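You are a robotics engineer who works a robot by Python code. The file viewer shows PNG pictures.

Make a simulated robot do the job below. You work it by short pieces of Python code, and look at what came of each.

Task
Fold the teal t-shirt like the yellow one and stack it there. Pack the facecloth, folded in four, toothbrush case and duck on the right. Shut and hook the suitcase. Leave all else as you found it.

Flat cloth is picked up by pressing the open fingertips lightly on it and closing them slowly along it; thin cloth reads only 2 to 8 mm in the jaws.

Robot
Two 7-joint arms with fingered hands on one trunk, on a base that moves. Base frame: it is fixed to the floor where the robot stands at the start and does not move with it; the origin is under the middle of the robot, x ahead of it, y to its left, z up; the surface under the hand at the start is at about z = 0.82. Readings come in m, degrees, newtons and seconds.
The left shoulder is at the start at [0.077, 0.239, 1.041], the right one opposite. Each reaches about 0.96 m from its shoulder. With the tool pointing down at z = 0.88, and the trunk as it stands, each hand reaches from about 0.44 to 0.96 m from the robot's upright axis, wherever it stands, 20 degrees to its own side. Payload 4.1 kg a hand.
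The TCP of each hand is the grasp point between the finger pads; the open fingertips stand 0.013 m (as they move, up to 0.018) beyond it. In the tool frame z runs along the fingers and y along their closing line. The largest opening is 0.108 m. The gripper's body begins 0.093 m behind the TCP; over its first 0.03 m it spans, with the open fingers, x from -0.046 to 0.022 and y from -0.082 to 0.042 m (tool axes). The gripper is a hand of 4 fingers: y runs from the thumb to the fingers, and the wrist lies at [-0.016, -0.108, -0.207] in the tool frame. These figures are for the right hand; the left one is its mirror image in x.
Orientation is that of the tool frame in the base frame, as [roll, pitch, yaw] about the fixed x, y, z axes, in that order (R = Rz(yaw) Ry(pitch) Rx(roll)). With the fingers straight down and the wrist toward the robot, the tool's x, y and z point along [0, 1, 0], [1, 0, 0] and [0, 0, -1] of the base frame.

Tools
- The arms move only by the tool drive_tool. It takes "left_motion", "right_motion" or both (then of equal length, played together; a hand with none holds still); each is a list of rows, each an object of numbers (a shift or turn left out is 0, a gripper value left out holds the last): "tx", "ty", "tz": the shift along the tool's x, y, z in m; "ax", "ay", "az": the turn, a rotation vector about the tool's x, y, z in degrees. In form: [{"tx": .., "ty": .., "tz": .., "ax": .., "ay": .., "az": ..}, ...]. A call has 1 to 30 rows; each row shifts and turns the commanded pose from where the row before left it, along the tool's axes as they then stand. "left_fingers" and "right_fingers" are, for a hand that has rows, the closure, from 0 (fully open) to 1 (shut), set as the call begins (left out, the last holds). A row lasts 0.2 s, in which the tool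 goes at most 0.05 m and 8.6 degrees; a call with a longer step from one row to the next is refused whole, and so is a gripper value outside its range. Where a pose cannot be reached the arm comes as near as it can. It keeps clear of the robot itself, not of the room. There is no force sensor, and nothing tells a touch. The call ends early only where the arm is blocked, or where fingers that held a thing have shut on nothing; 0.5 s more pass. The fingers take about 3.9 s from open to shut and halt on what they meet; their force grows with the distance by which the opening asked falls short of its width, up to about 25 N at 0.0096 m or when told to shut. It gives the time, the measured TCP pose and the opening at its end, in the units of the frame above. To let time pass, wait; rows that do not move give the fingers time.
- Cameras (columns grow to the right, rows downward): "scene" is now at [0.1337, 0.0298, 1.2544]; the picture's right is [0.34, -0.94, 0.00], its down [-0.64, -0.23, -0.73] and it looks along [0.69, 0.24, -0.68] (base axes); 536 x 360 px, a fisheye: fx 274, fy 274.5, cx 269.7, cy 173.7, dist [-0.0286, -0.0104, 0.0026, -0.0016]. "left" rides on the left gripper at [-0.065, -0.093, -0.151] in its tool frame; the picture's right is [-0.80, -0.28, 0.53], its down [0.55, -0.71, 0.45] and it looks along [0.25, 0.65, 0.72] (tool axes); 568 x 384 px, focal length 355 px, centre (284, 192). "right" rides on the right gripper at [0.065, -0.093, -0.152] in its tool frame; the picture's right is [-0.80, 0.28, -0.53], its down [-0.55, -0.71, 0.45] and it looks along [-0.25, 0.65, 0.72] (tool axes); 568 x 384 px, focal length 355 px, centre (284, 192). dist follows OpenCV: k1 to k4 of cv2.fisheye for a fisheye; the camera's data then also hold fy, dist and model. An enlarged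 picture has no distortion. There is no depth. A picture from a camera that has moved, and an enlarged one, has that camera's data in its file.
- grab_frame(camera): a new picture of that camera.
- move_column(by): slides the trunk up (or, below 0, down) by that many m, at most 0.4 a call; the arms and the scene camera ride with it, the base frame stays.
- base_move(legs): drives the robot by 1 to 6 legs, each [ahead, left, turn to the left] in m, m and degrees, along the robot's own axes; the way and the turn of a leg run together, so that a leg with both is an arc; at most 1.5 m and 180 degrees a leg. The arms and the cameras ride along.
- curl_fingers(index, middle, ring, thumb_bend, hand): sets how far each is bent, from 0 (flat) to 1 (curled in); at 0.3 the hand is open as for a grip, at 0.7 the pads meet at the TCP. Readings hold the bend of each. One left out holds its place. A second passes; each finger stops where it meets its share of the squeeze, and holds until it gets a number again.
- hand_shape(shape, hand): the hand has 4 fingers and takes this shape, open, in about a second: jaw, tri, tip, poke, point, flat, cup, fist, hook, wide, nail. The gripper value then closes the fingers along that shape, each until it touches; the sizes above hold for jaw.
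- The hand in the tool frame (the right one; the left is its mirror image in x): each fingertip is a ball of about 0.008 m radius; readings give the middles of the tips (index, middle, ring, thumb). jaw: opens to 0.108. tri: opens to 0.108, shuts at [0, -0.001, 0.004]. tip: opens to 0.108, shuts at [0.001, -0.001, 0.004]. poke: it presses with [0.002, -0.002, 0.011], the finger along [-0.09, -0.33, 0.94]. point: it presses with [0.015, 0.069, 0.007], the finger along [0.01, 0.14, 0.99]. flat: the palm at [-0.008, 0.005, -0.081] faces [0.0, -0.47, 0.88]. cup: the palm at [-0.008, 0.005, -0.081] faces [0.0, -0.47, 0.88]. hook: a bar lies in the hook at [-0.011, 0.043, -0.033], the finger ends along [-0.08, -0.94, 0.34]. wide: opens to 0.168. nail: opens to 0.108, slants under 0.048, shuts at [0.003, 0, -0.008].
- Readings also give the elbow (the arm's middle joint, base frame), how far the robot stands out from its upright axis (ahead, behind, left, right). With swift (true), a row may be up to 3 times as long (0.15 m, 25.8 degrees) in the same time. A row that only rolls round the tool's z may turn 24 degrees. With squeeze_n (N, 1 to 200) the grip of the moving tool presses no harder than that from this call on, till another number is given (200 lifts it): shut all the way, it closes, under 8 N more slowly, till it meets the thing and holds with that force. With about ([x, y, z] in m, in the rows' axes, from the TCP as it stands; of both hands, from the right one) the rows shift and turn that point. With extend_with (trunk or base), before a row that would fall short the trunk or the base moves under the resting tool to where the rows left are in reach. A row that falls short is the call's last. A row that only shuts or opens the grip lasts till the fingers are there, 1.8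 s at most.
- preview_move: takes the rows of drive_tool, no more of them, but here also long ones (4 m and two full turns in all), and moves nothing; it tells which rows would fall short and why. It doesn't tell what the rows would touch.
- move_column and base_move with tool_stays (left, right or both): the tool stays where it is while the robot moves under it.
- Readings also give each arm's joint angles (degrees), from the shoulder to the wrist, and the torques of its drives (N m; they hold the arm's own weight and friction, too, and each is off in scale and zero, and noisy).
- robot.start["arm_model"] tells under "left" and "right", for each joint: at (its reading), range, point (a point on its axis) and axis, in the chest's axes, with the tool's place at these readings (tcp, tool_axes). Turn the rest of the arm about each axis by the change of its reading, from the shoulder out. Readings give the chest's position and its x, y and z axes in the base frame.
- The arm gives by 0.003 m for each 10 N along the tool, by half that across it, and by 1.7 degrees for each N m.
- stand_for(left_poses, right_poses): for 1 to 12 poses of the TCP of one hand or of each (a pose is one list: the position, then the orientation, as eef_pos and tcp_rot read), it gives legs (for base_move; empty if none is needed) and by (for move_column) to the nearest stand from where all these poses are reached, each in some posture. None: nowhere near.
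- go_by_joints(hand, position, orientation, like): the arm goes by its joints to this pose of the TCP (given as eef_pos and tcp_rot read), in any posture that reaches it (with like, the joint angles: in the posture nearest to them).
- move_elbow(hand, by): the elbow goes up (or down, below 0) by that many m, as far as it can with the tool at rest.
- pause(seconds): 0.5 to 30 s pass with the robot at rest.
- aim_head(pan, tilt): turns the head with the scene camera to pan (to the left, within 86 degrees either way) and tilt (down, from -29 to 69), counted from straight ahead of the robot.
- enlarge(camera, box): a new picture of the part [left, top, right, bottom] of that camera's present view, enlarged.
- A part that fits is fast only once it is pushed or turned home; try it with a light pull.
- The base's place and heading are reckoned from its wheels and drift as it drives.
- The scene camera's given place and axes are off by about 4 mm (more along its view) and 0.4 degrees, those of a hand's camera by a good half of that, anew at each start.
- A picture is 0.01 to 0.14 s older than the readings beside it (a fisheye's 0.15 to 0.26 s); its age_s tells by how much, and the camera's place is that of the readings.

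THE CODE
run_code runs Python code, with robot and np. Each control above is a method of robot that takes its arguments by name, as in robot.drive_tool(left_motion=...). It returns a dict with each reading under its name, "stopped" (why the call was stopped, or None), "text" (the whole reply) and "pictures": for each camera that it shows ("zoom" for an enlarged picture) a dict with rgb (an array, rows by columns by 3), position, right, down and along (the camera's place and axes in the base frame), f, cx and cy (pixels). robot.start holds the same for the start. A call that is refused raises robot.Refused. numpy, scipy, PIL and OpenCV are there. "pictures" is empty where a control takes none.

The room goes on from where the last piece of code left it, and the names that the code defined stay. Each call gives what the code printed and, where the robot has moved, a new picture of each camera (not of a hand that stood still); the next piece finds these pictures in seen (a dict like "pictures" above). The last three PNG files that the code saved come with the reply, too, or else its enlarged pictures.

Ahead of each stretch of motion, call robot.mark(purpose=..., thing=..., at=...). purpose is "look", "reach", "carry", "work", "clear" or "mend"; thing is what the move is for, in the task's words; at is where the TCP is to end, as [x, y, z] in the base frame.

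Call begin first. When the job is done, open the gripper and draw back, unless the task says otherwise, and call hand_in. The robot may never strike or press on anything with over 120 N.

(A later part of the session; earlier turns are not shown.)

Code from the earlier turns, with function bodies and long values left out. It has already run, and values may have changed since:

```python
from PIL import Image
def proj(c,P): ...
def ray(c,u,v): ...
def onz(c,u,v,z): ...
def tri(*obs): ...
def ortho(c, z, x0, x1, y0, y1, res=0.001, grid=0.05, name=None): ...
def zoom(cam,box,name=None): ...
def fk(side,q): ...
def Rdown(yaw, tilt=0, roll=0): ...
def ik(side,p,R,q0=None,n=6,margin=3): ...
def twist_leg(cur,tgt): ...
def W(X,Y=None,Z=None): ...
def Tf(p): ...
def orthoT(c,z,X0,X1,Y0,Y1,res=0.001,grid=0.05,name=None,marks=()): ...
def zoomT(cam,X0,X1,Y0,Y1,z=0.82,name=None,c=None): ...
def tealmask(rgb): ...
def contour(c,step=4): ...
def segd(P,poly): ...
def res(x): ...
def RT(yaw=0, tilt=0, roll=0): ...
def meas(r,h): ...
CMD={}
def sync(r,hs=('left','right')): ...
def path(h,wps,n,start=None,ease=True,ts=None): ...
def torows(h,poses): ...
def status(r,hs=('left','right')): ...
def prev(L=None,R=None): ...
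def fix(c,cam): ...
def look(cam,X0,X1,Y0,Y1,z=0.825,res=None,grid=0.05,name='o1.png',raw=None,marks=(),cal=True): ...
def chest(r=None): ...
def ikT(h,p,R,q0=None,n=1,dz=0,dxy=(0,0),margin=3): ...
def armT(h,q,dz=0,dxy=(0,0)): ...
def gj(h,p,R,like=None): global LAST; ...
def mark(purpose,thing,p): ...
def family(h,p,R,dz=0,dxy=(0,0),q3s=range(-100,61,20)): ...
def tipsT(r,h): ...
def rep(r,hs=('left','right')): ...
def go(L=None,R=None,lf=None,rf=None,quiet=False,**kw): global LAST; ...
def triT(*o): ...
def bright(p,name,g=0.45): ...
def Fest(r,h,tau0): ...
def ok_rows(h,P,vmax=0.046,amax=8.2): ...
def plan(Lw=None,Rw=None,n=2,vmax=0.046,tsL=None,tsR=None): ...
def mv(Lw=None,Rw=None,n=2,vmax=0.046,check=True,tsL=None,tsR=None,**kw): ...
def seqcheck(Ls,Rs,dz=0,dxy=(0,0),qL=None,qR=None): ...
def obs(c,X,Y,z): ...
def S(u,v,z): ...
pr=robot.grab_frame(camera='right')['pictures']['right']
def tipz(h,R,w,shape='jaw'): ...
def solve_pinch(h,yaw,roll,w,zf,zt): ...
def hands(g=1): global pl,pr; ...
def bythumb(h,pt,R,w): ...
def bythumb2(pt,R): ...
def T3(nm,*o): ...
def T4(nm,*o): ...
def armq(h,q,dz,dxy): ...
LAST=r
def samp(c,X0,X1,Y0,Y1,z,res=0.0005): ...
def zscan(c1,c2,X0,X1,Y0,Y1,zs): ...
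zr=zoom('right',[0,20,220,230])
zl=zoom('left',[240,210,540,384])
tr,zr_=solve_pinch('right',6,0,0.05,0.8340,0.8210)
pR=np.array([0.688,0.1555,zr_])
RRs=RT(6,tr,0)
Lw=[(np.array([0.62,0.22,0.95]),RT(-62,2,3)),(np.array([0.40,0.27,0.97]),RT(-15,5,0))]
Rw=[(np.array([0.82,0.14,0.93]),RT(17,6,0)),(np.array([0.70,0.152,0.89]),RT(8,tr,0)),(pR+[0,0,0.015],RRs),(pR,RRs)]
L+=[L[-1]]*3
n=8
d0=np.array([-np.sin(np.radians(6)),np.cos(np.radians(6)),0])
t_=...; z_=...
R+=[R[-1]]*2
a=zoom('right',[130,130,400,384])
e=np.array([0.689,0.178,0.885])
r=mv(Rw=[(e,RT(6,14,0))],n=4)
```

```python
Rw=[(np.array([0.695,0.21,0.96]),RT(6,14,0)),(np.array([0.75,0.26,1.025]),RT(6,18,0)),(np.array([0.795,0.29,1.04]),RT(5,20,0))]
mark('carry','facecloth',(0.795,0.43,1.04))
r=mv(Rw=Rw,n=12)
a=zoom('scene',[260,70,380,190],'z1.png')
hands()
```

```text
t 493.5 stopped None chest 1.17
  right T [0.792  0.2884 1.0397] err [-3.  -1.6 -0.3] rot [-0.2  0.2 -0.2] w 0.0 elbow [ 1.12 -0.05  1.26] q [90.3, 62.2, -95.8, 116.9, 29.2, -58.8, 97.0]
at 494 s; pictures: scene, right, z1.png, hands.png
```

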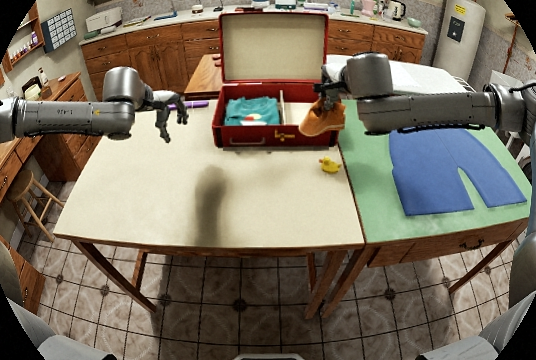

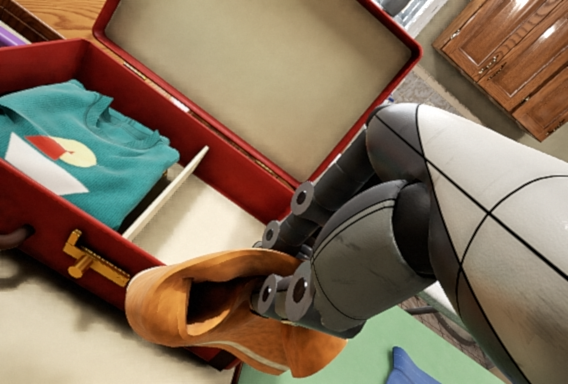

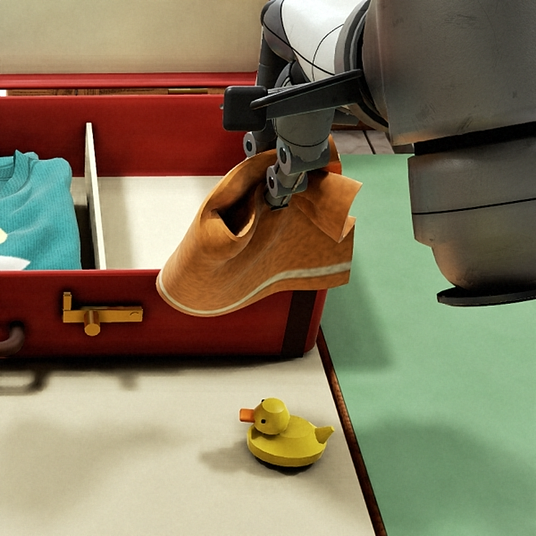

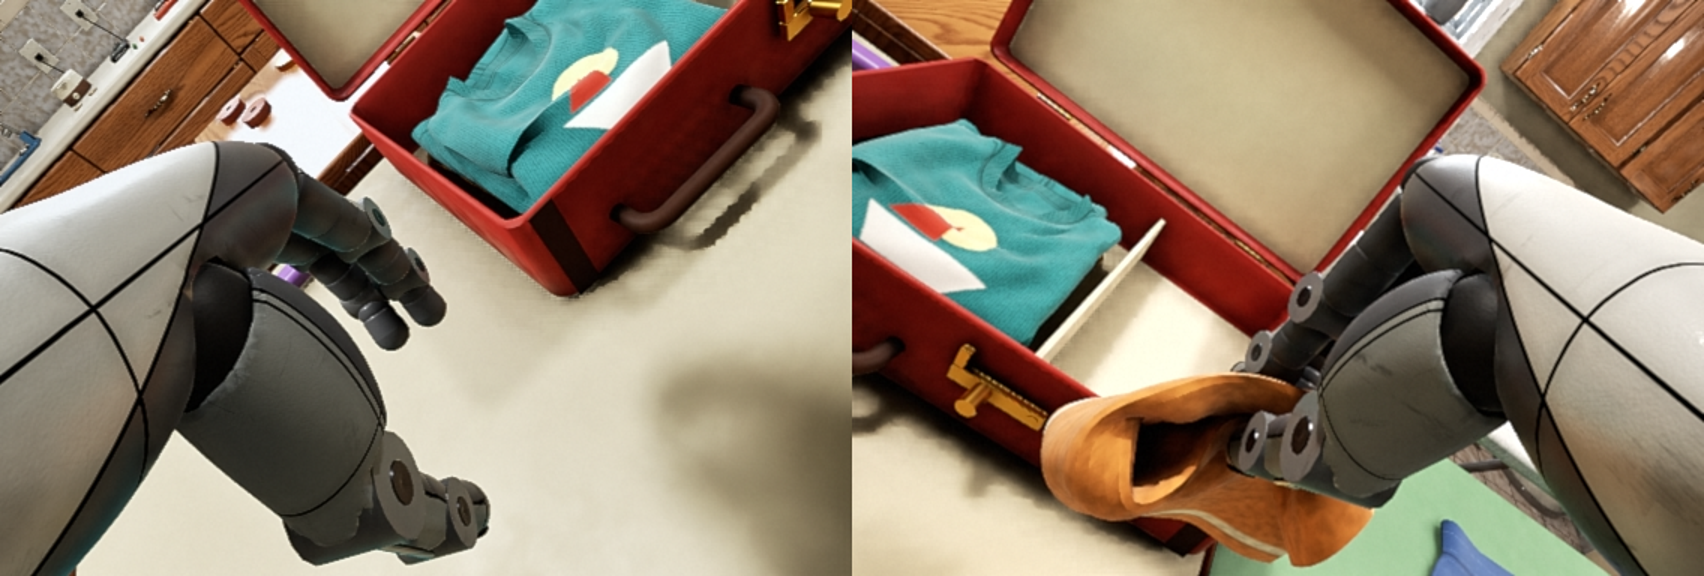

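```python
cur=LAST['robot x, y, heading']; t=W(0.649,-0.297,0)
r=robot.base_move(legs=[twist_leg(cur,[t[0],t[1],85.3])]); LAST=r; sync(r); status(r)
print(r['robot x, y, heading'],Tf(np.r_[r['robot x, y, heading'][:2],0]))
ps=look('scene',0.45,0.9,0.28,0.73,z=0.91,name='o1.png',raw='raw1.png')
hands()
```

```text
t 496.3 stopped None chest 1.17
  left T [0.4005 0.4086 0.9705] err [0. 0. 0.] rot [0. 0. 0.] w 0.0578 elbow [0.14 0.04 1.28] q [92.4, 70.6, -105.9, 111.8, 50.1, -36.3, 71.4]
  right T [0.7925 0.4278 1.0401] err [0. 0. 0.] rot [0. 0. 0.] w 0.0 elbow [1.12 0.09 1.26] q [90.3, 62.3, -95.8, 116.9, 29.2, -58.7, 96.9]
[1.0904, -0.4434, 85.3] [ 0.64901434 -0.29997617  0.        ]
at 497 s; pictures: scene, right, left, raw1.png, o1.png, hands.png
```

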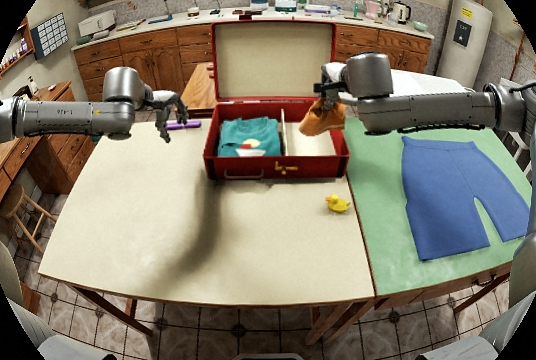

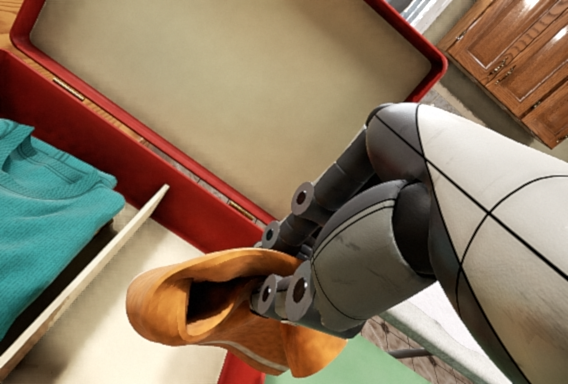

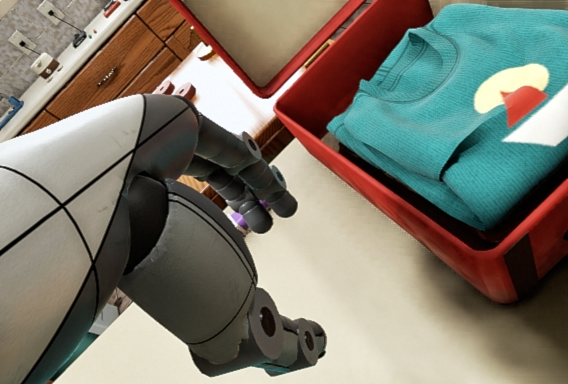

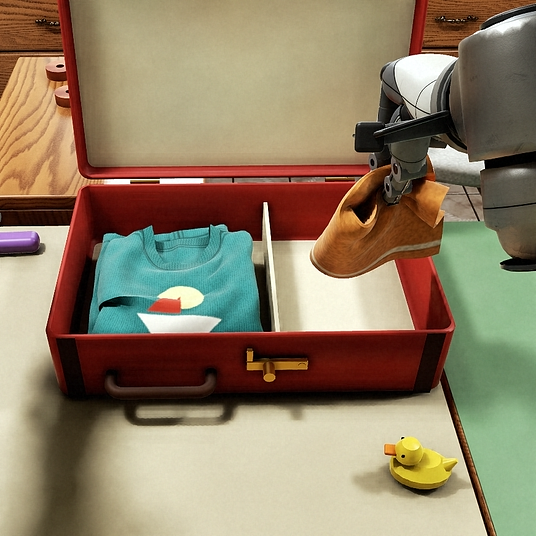

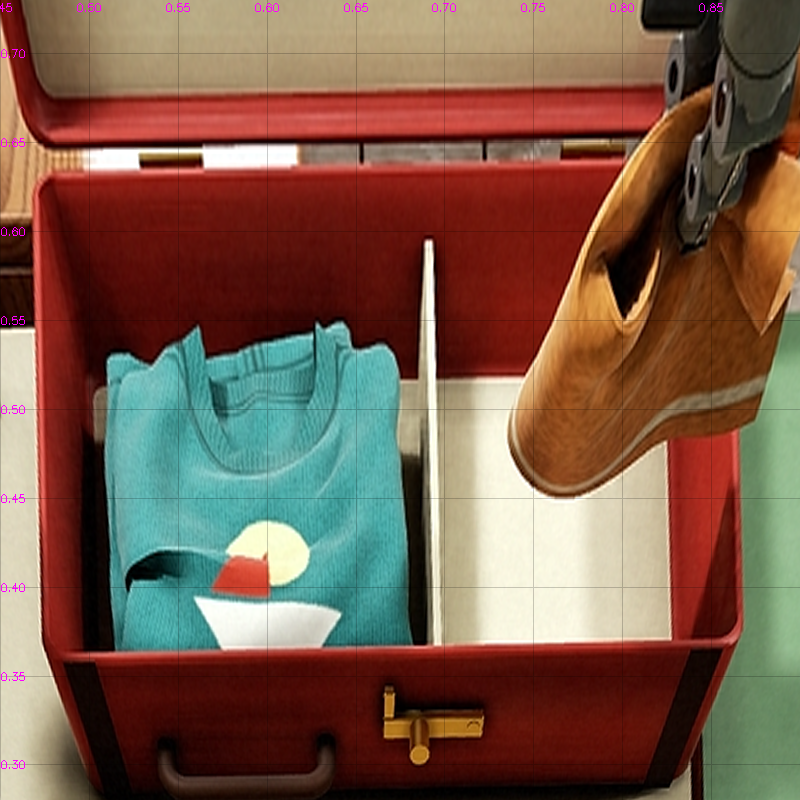

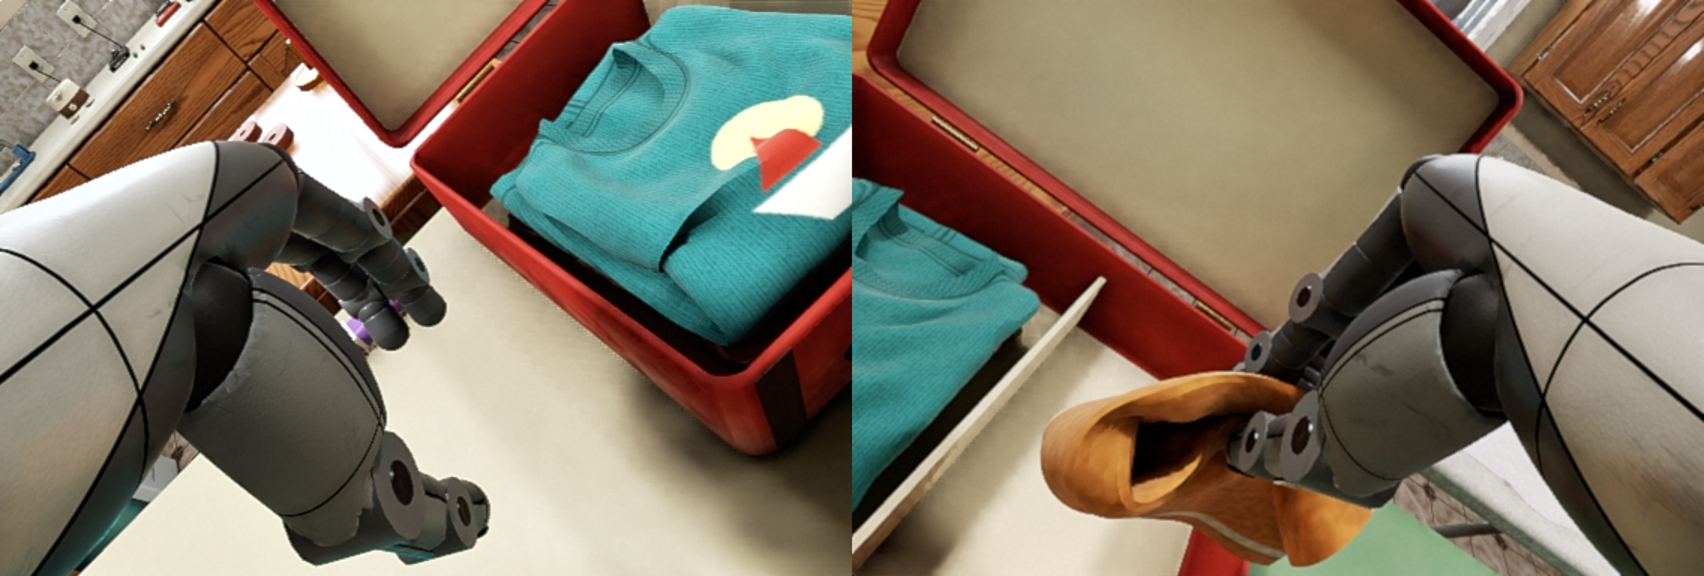

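```python
print(triT((ps,312,258),(pr,128,305)),triT((ps,440,253),(pr,305,376)))
X=0.792
Rw=[(np.array([X,0.448,0.98]),RT(2,2,0)),(np.array([X,0.458,0.925]),RT(0,-10,0)),(np.array([X,0.482,0.882]),RT(-1,-14,0)),(np.array([X,0.497,0.856]),RT(-1,-16,0))]
mark('carry','facecloth',Rw[-1][0])
r=mv(Rw=Rw,n=13)
rep(r,['right'])
a=zoomT('scene',0.66,0.9,0.35,0.66,z=0.86,name='z1.png')
hands()
```

```text
(array([0.7372, 0.4326, 0.9457]), [0.0063, 0.0063]) (array([0.8636, 0.4413, 0.9561]), [0.0094, 0.0094])
t 500.5 stopped None chest 1.171
  right T [0.791  0.4975 0.8571] err [-1.   0.5  1.1] rot [ 0.   0.1 -0.1] w 0.0 elbow [0.98 0.16 1.19] q [86.4, 36.5, -98.2, 69.8, 82.3, -54.1, 58.4]
right z 0.8571 err [-1.   0.5  1.1] tips [0.0086, 0.0003, 0.0039] [-0.0015, -0.0191, 0.0048] tipz [0.8533 0.8577] w 0.0 tq [24.37, 8.88, 8.54, -1.57, -1.18, 0.51, 0.16]
at 501 s; pictures: scene, right, z1.png, hands.png
```

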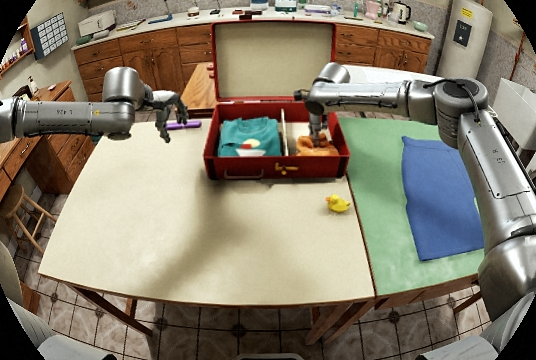

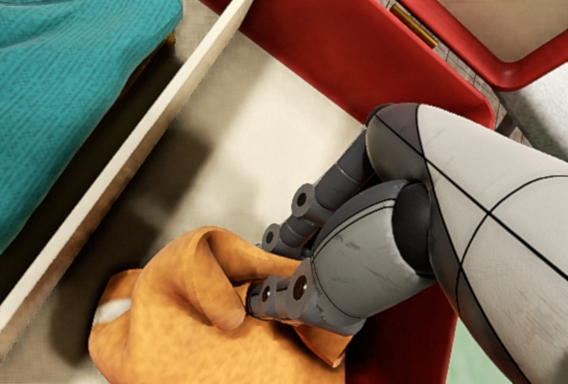

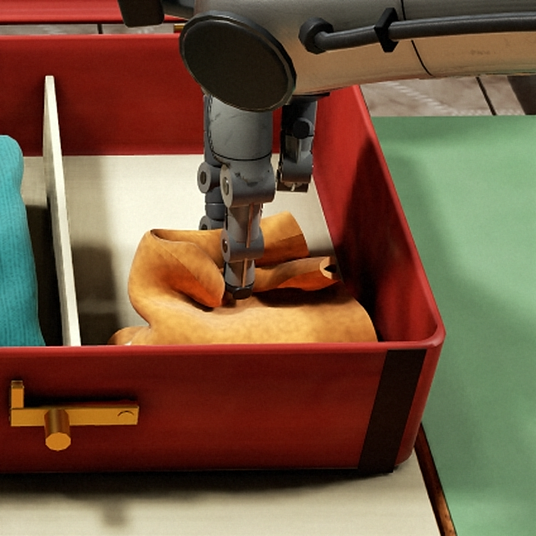

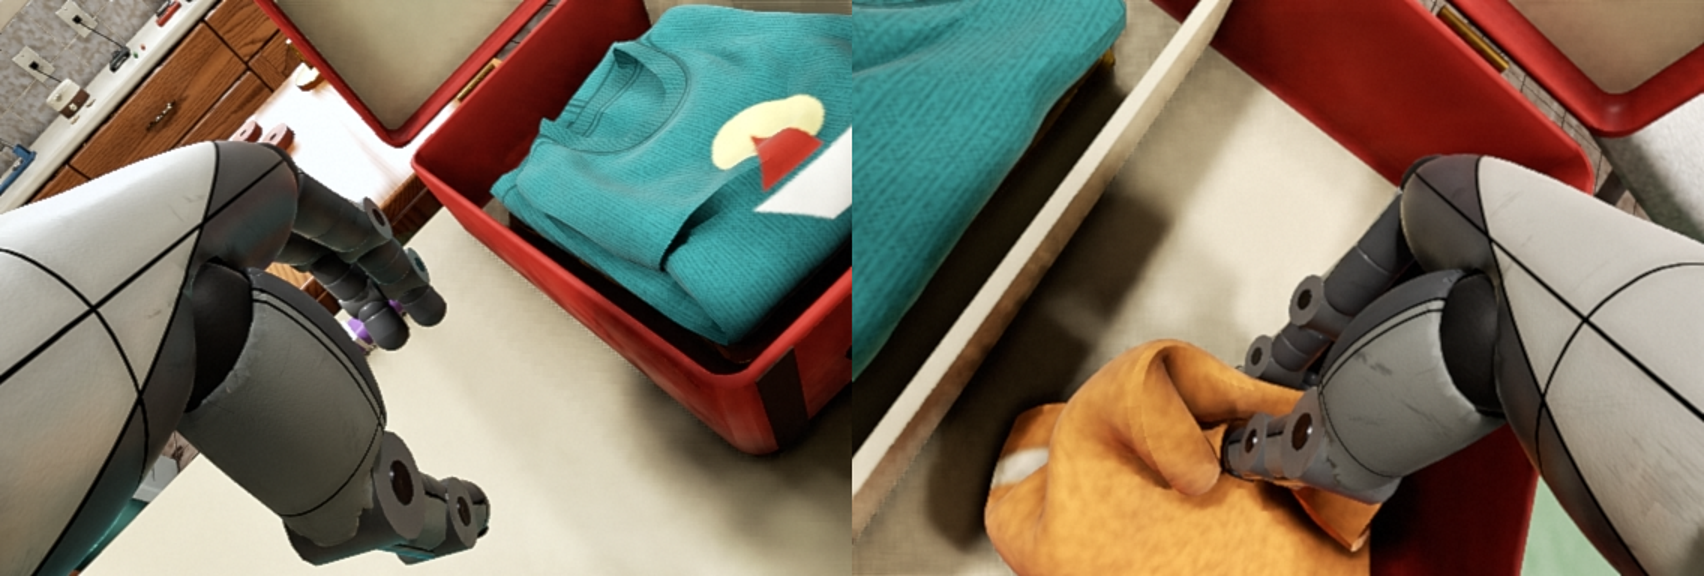

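```python
zr=zoom('right',[60,190,400,384]); I=Image.fromarray(zr['rgb']); I.resize((I.width*2,I.height*2),Image.LANCZOS).save('z2.png')
a=zoomT('scene',0.70,0.87,0.42,0.56,z=0.85); I=Image.fromarray(a['rgb']); I.resize((I.width*2,I.height*2),Image.LANCZOS).save('z1.png')
orthoT(pr,0.83,0.68,0.88,0.37,0.57,0.2/800,0.02,'o3.png',())
```

```text
at 501 s; pictures: z2.png, z1.png, o3.png
```

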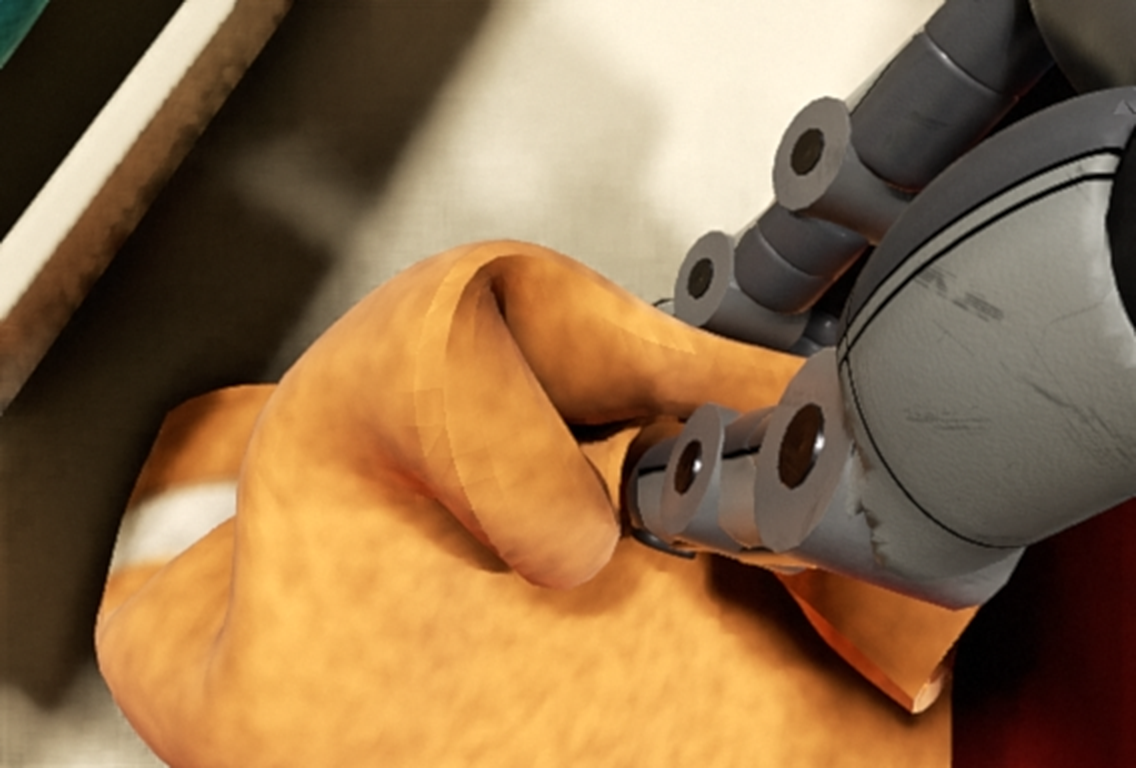

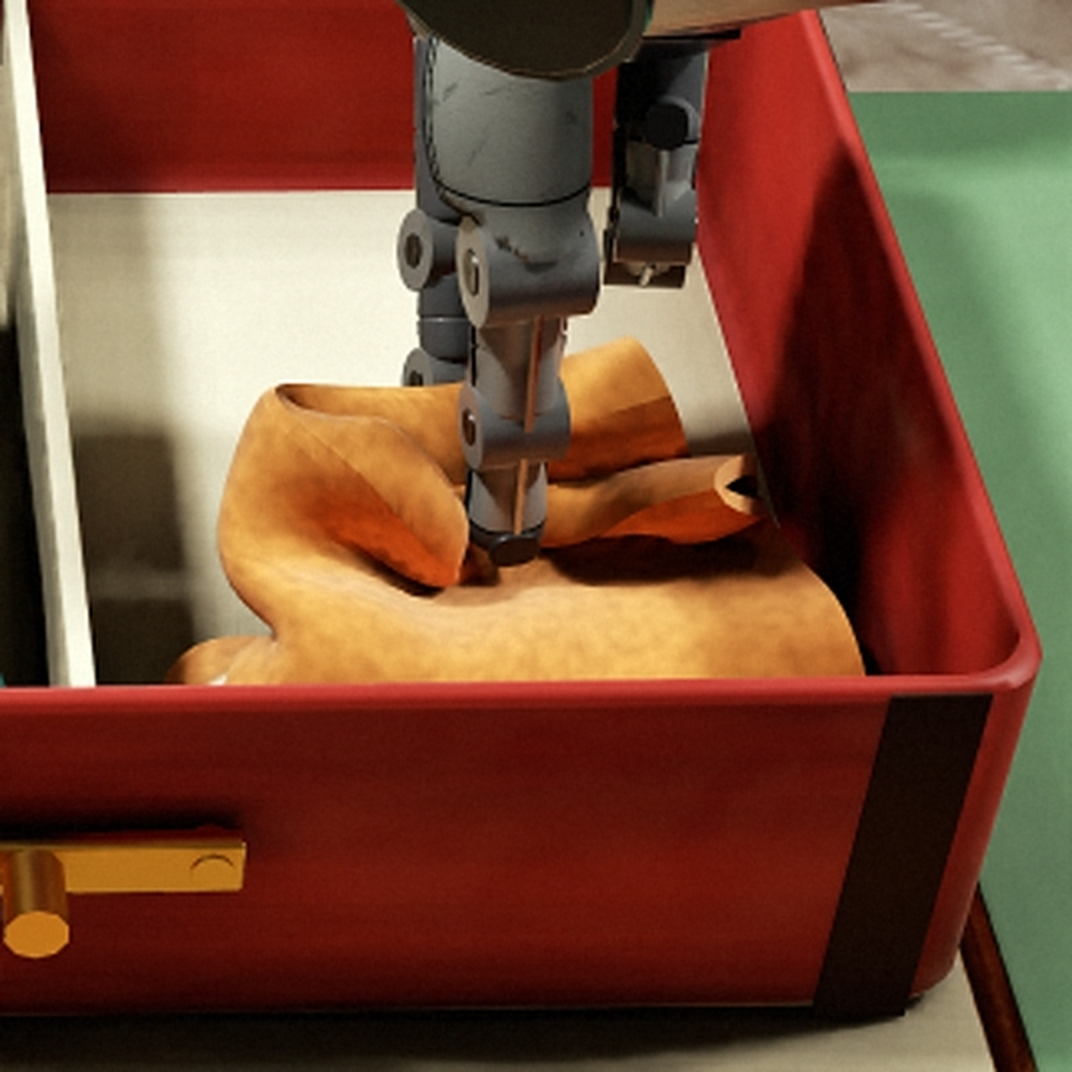

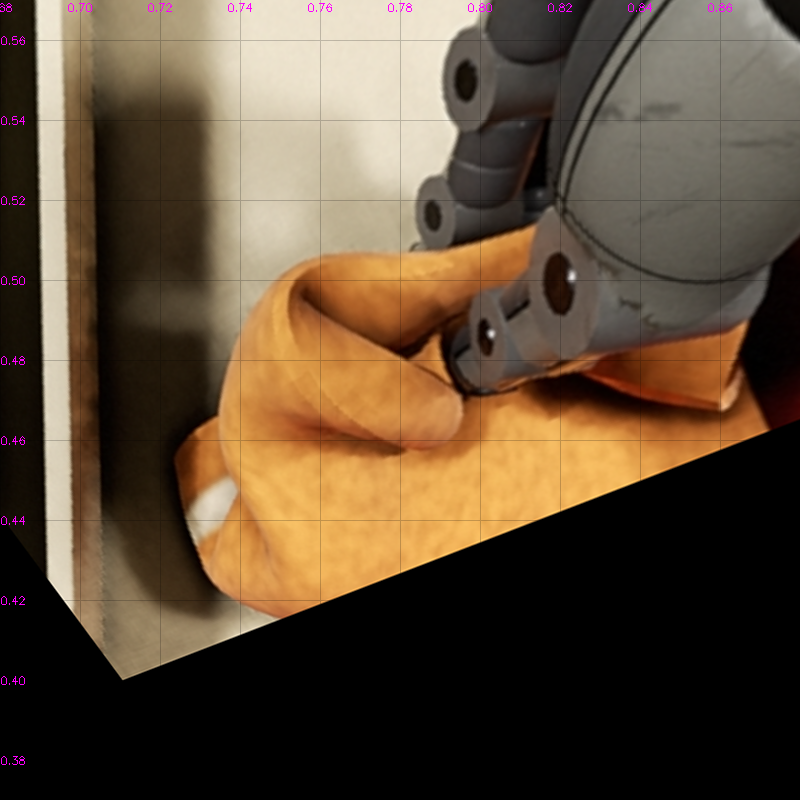

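```python
Rw=[(np.array([X,0.495,0.915]),RT(2,2,0)),(np.array([X,0.53,0.962]),RT(4,18,0)),(np.array([X,0.588,0.945]),RT(4,30,0))]
mark('mend','facecloth',Rw[-1][0])
r=mv(Rw=Rw,n=12)
rep(r,['right'])
a=zoomT('scene',0.66,0.9,0.4,0.72,z=0.88,name='z1.png')
hands()
```

```text
t 503.7 stopped None chest 1.171
  right T [0.7914 0.5886 0.9447] err [-0.6  0.6 -0.3] rot [ 0.1  0.1 -0. ] w 0.0 elbow [1.04 0.14 1.15] q [76.1, 43.7, -91.8, 77.0, 9.0, -40.6, 100.5]
right z 0.9447 err [-0.6  0.6 -0.3] tips [0.011, 0.0006, 0.0049] [-0.0009, -0.0185, 0.0046] tipz [0.9408 0.9315] w 0.0 tq [24.78, 8.27, 11.43, -0.12, -0.93, -0.17, 0.15]
at 504 s; pictures: scene, right, z1.png, hands.png
```

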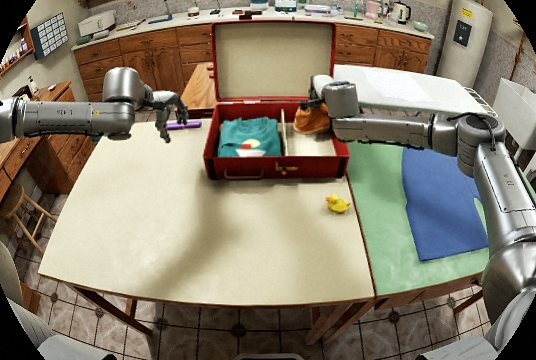

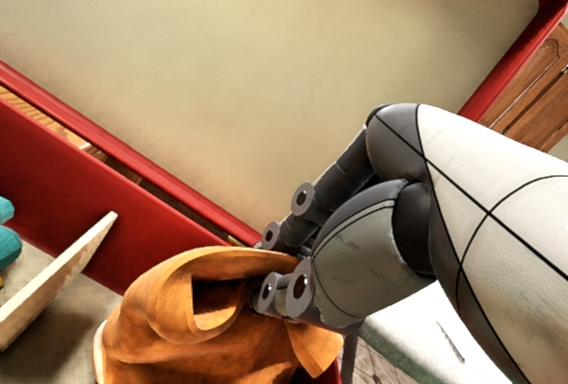

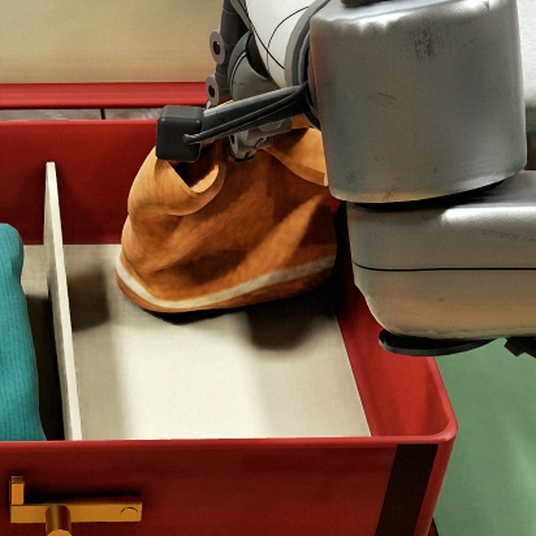

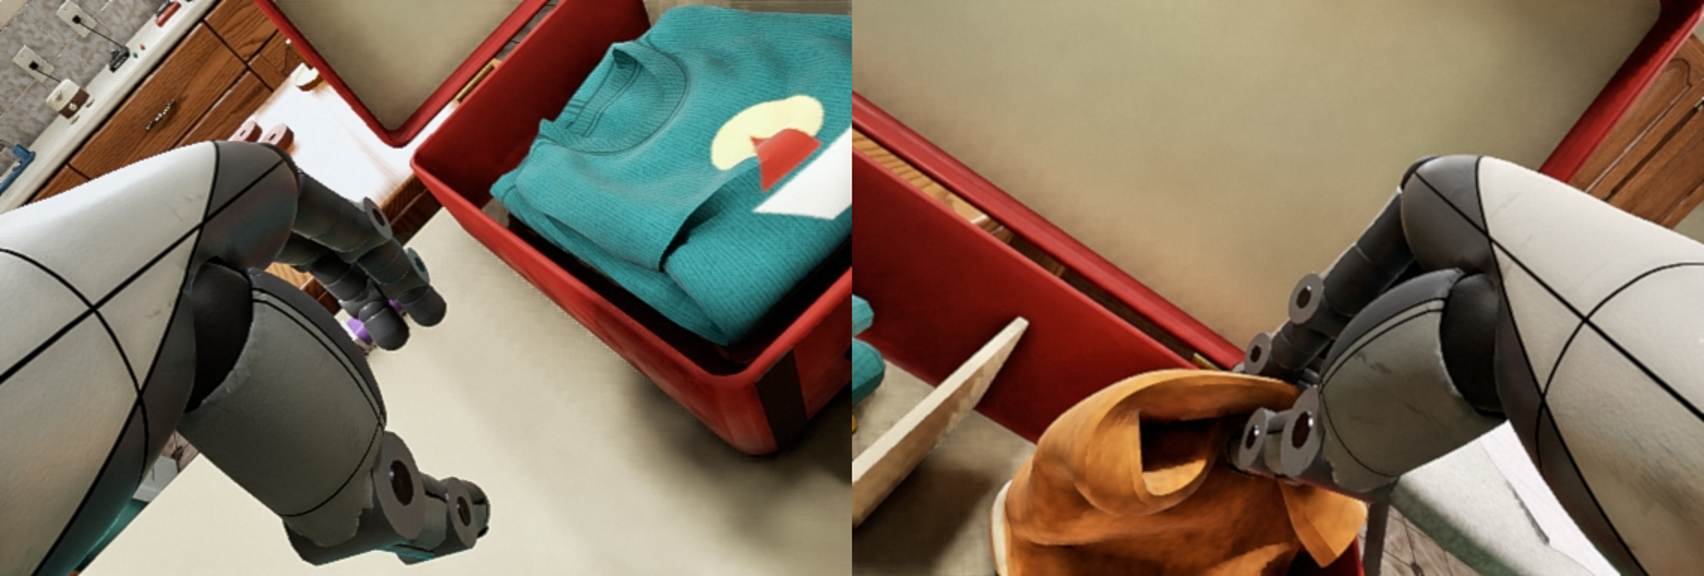

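```python
X=0.790
Rw=[(np.array([X,0.545,0.940]),RT(5,30,0)),(np.array([X,0.502,0.912]),RT(5,26,0)),(np.array([X,0.468,0.878]),RT(5,18,0)),(np.array([X,0.452,0.858]),RT(5,13,0))]
mark('carry','facecloth',Rw[-1][0])
r=mv(Rw=Rw,n=11)
rep(r,['right'])
a=zoomT('scene',0.66,0.9,0.35,0.66,z=0.86,name='z1.png')
hands()
```

```text
t 507.1 stopped None chest 1.168
  right T [0.7901 0.4527 0.8575] err [ 0.1  0.7 -0.5] rot [ 0.1 -0.2 -0.1] w 0.0 elbow [1.08 0.12 1.15] q [75.3, 50.9, -97.9, 100.4, 21.1, -51.4, 98.2]
right z 0.8575 err [ 0.1  0.7 -0.5] tips [0.0089, 0.0002, 0.0026] [-0.001, -0.0185, 0.0041] tipz [0.855  0.8494] w 0.0 tq [21.59, 7.36, 10.58, 0.75, -1.06, 0.07, -0.05]
at 507 s; pictures: scene, right, z1.png, hands.png
```

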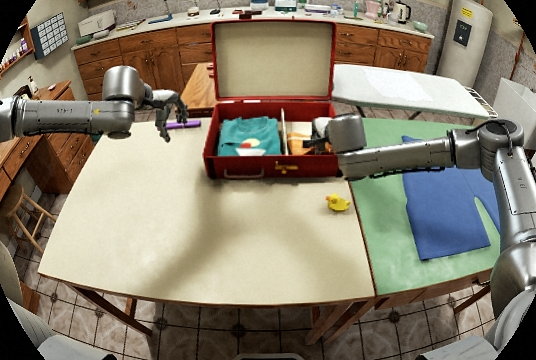

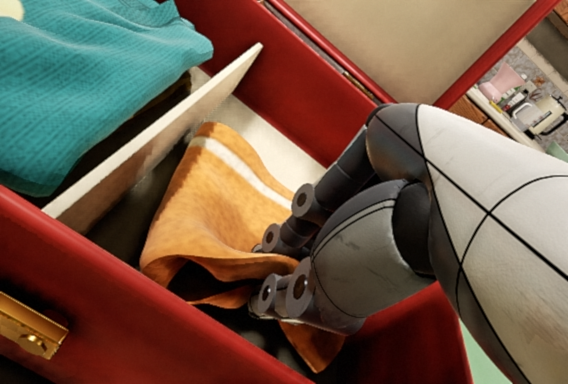

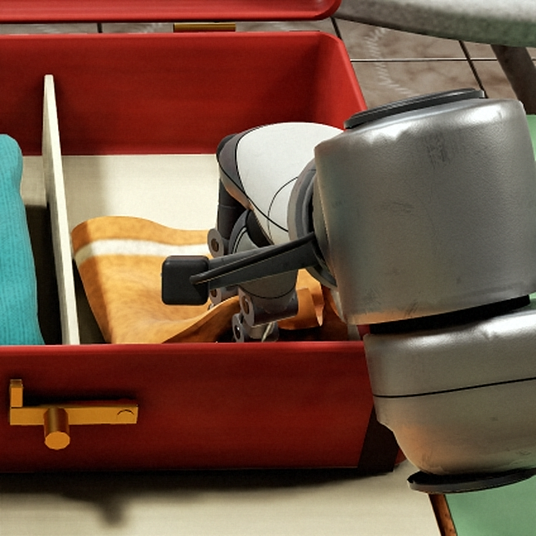

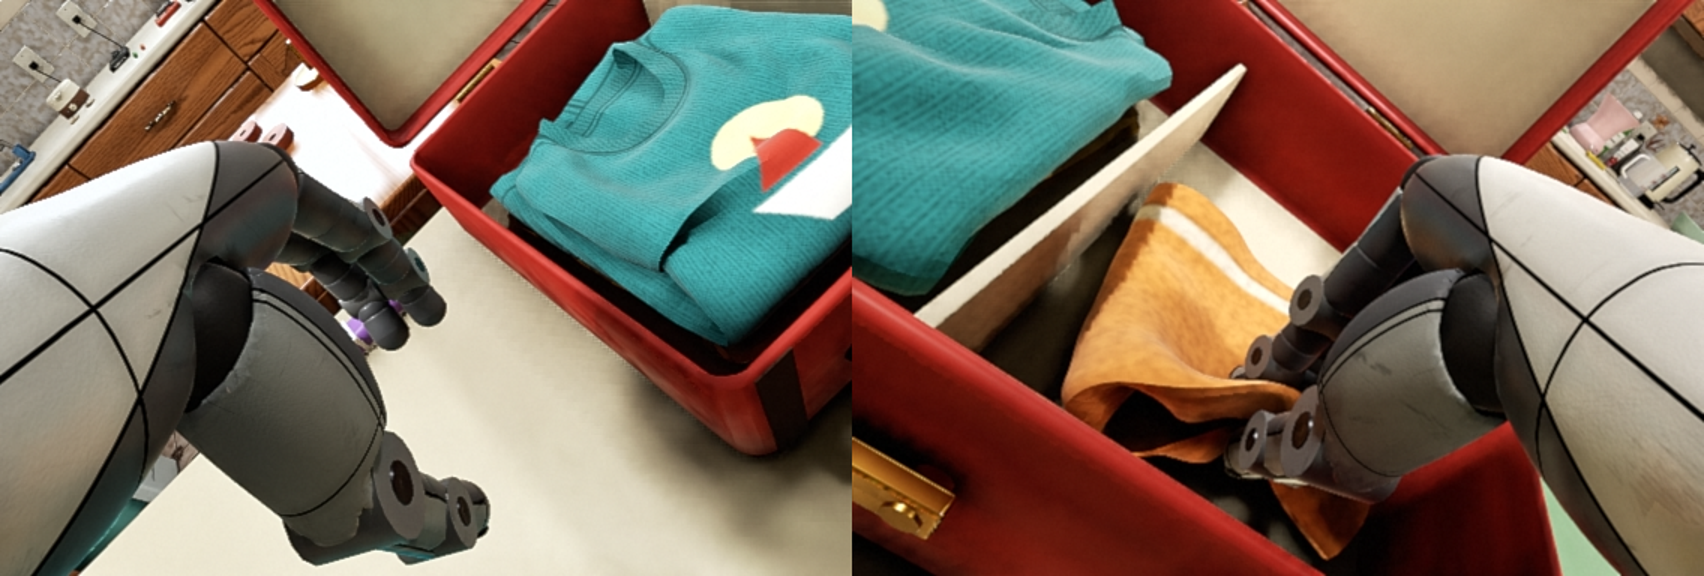

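```python
a0=(np.array([X,0.450,0.855]),RT(5,11,0))
up=(np.array([X,0.445,0.95]),RT(5,4,0))
mark('clear','facecloth',up[0])
R=[a0]*7+path('right',[(np.array([X,0.445,0.88]),RT(5,6,0)),up],7,start=a0)
r=go(None,R,rf=0.55)
a=zoomT('scene',0.66,0.9,0.35,0.66,z=0.86,name='z1.png')
hands()
```

```text
t 510.4 stopped None chest 1.171
  right T [0.7898 0.4454 0.9495] err [-0.2  0.4 -0.5] rot [ 0.   0.3 -0.1] w 0.0491 elbow [1.08 0.12 1.24] q [89.1, 54.5, -98.8, 104.5, 47.9, -52.4, 85.7]
at 510 s; pictures: scene, right, z1.png, hands.png
```

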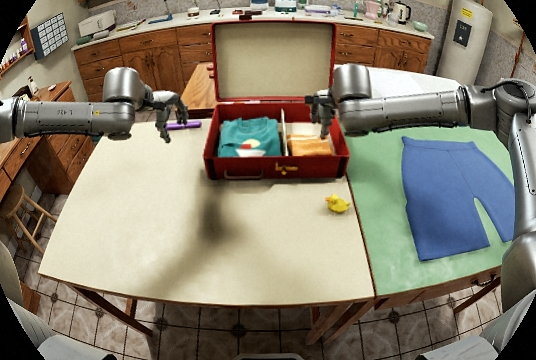

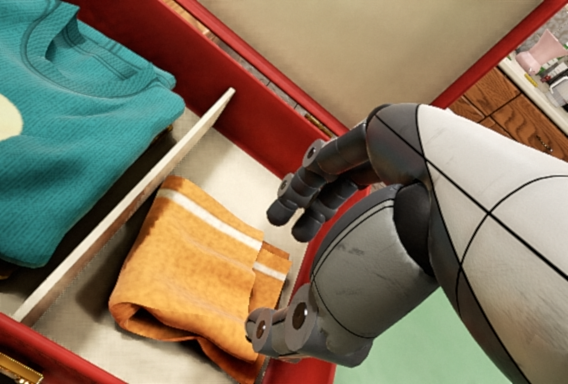

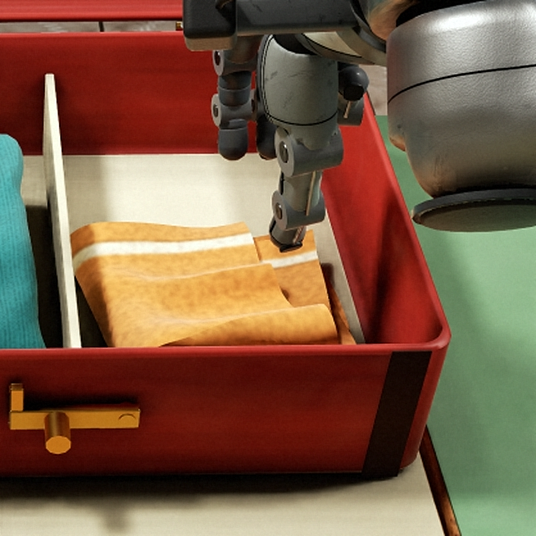

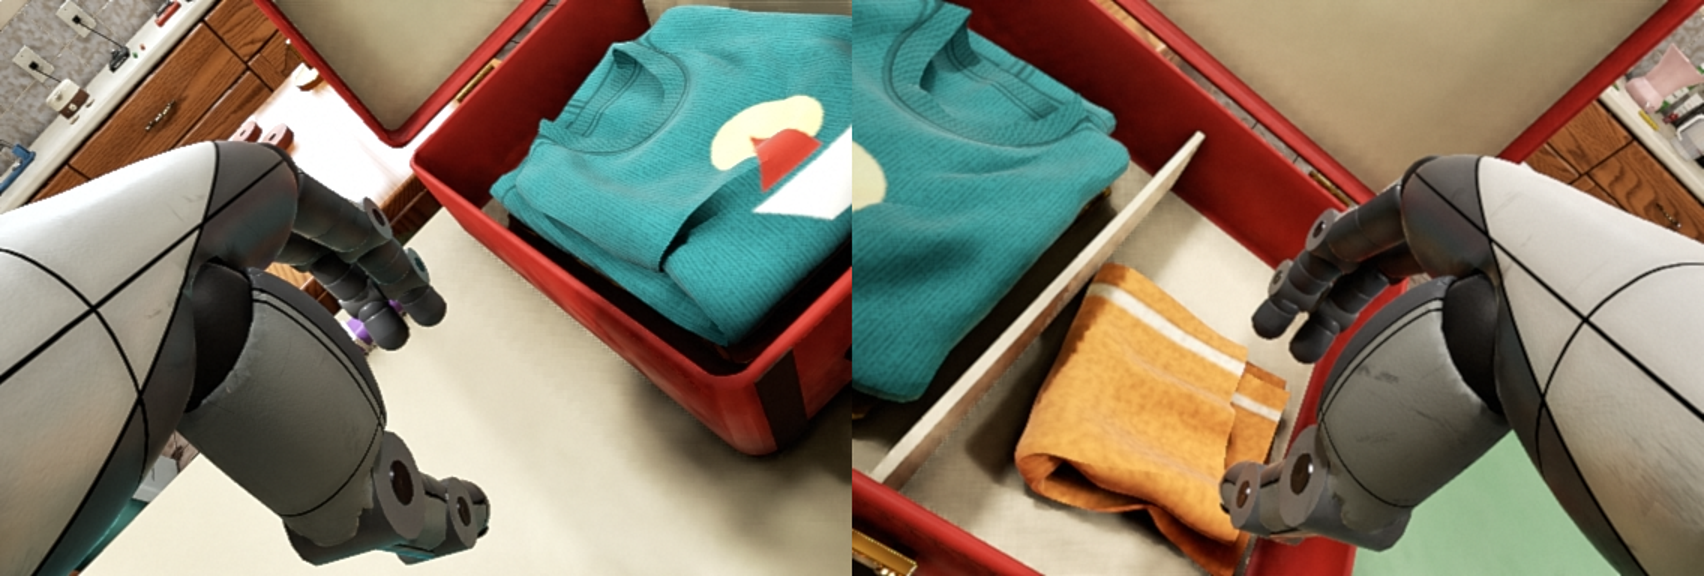

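```python
zr=zoom('right',[80,150,330,384]); orthoT(zr,0.84,0.68,0.88,0.37,0.60,0.23/800,0.02,'o3.png',())
pc=look('scene',0.2,0.45,0.50,0.72,z=0.835,name='o1.png',grid=0.02)
pd=look('scene',0.77,0.90,0.2,0.33,z=0.86,name='o2.png',grid=0.01)
```

```text
at 510 s; pictures: o3.png, o1.png, o2.png
```

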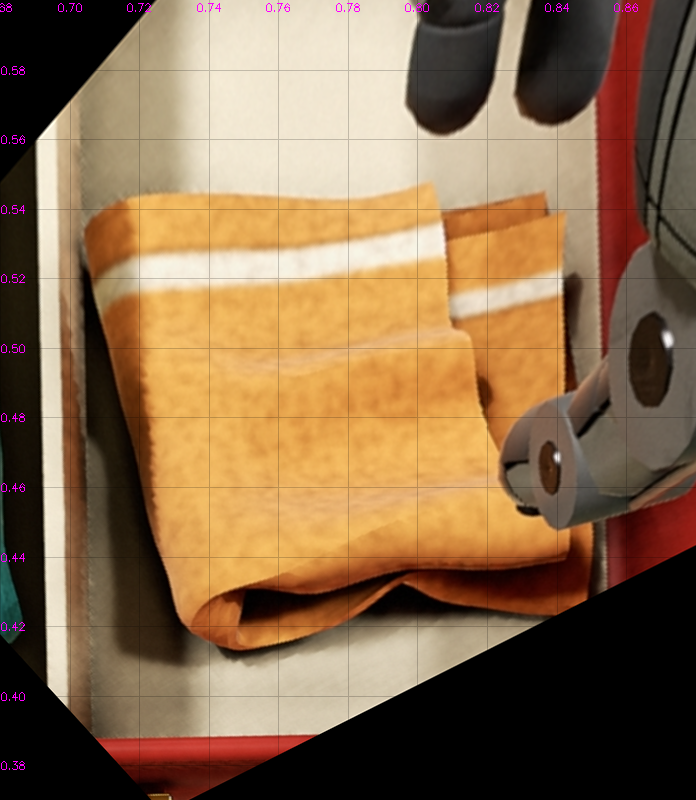

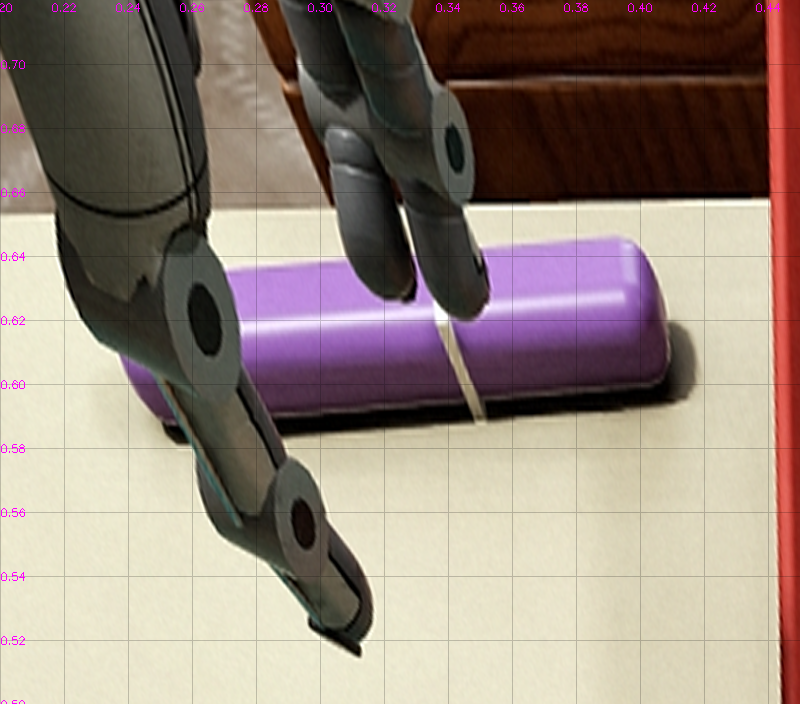

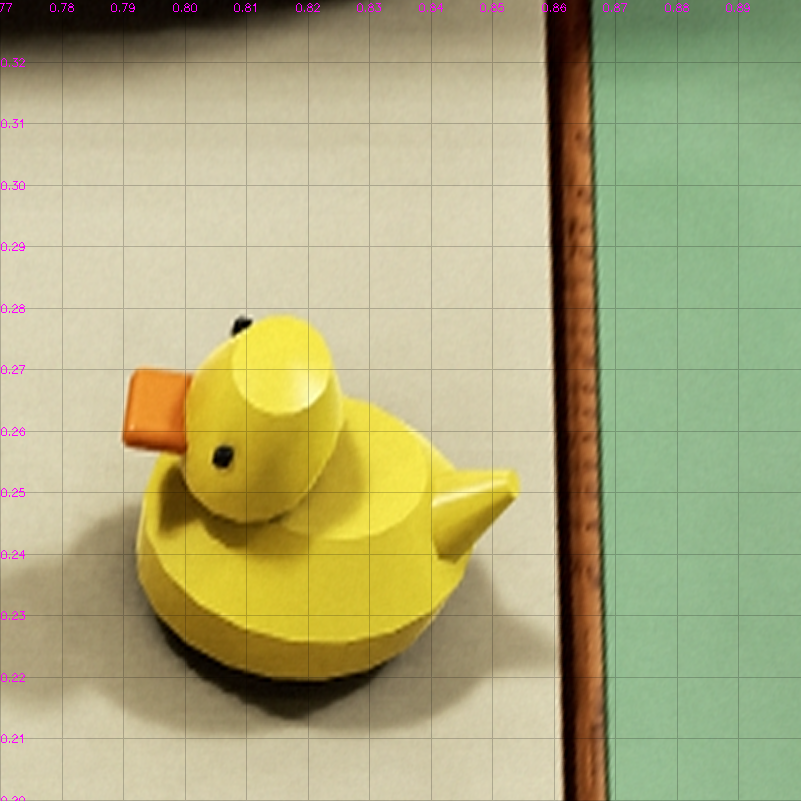

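```python
Rk=RT(2,-8,0)
k1=np.array([0.762,0.488,0.8562]); k2=np.array([0.790,0.487,0.8562])
mark('mend','facecloth',k2)
r=mv(Rw=[(np.array([0.765,0.48,0.90]),RT(3,-4,0)),(k1,Rk)],n=7,quiet=True); rep(r,['right'])
r=mv(Rw=[(k2,Rk)],n=5,quiet=True); rep(r,['right'])
hands()
a=zoomT('scene',0.66,0.9,0.35,0.66,z=0.86,name='z1.png')
```

```text
right z 0.8558 err [ 0.1  1.4 -0.4] tips [0.0103, 0.0322, 0.0042] [-0.0033, -0.0313, 0.0024] tipz [0.8472 0.8577] w 0.0486 tq [23.79, 9.02, 9.43, -2.11, -1.14, 0.23, 0.02]
right z 0.8558 err [ 0.4  1.1 -0.4] tips [0.0103, 0.0322, 0.0042] [-0.0033, -0.0313, 0.0024] tipz [0.8472 0.8577] w 0.0491 tq [24.27, 8.3, 8.86, -1.57, -1.02, -0.02, 0.08]
at 514 s; pictures: scene, right, hands.png, z1.png
```

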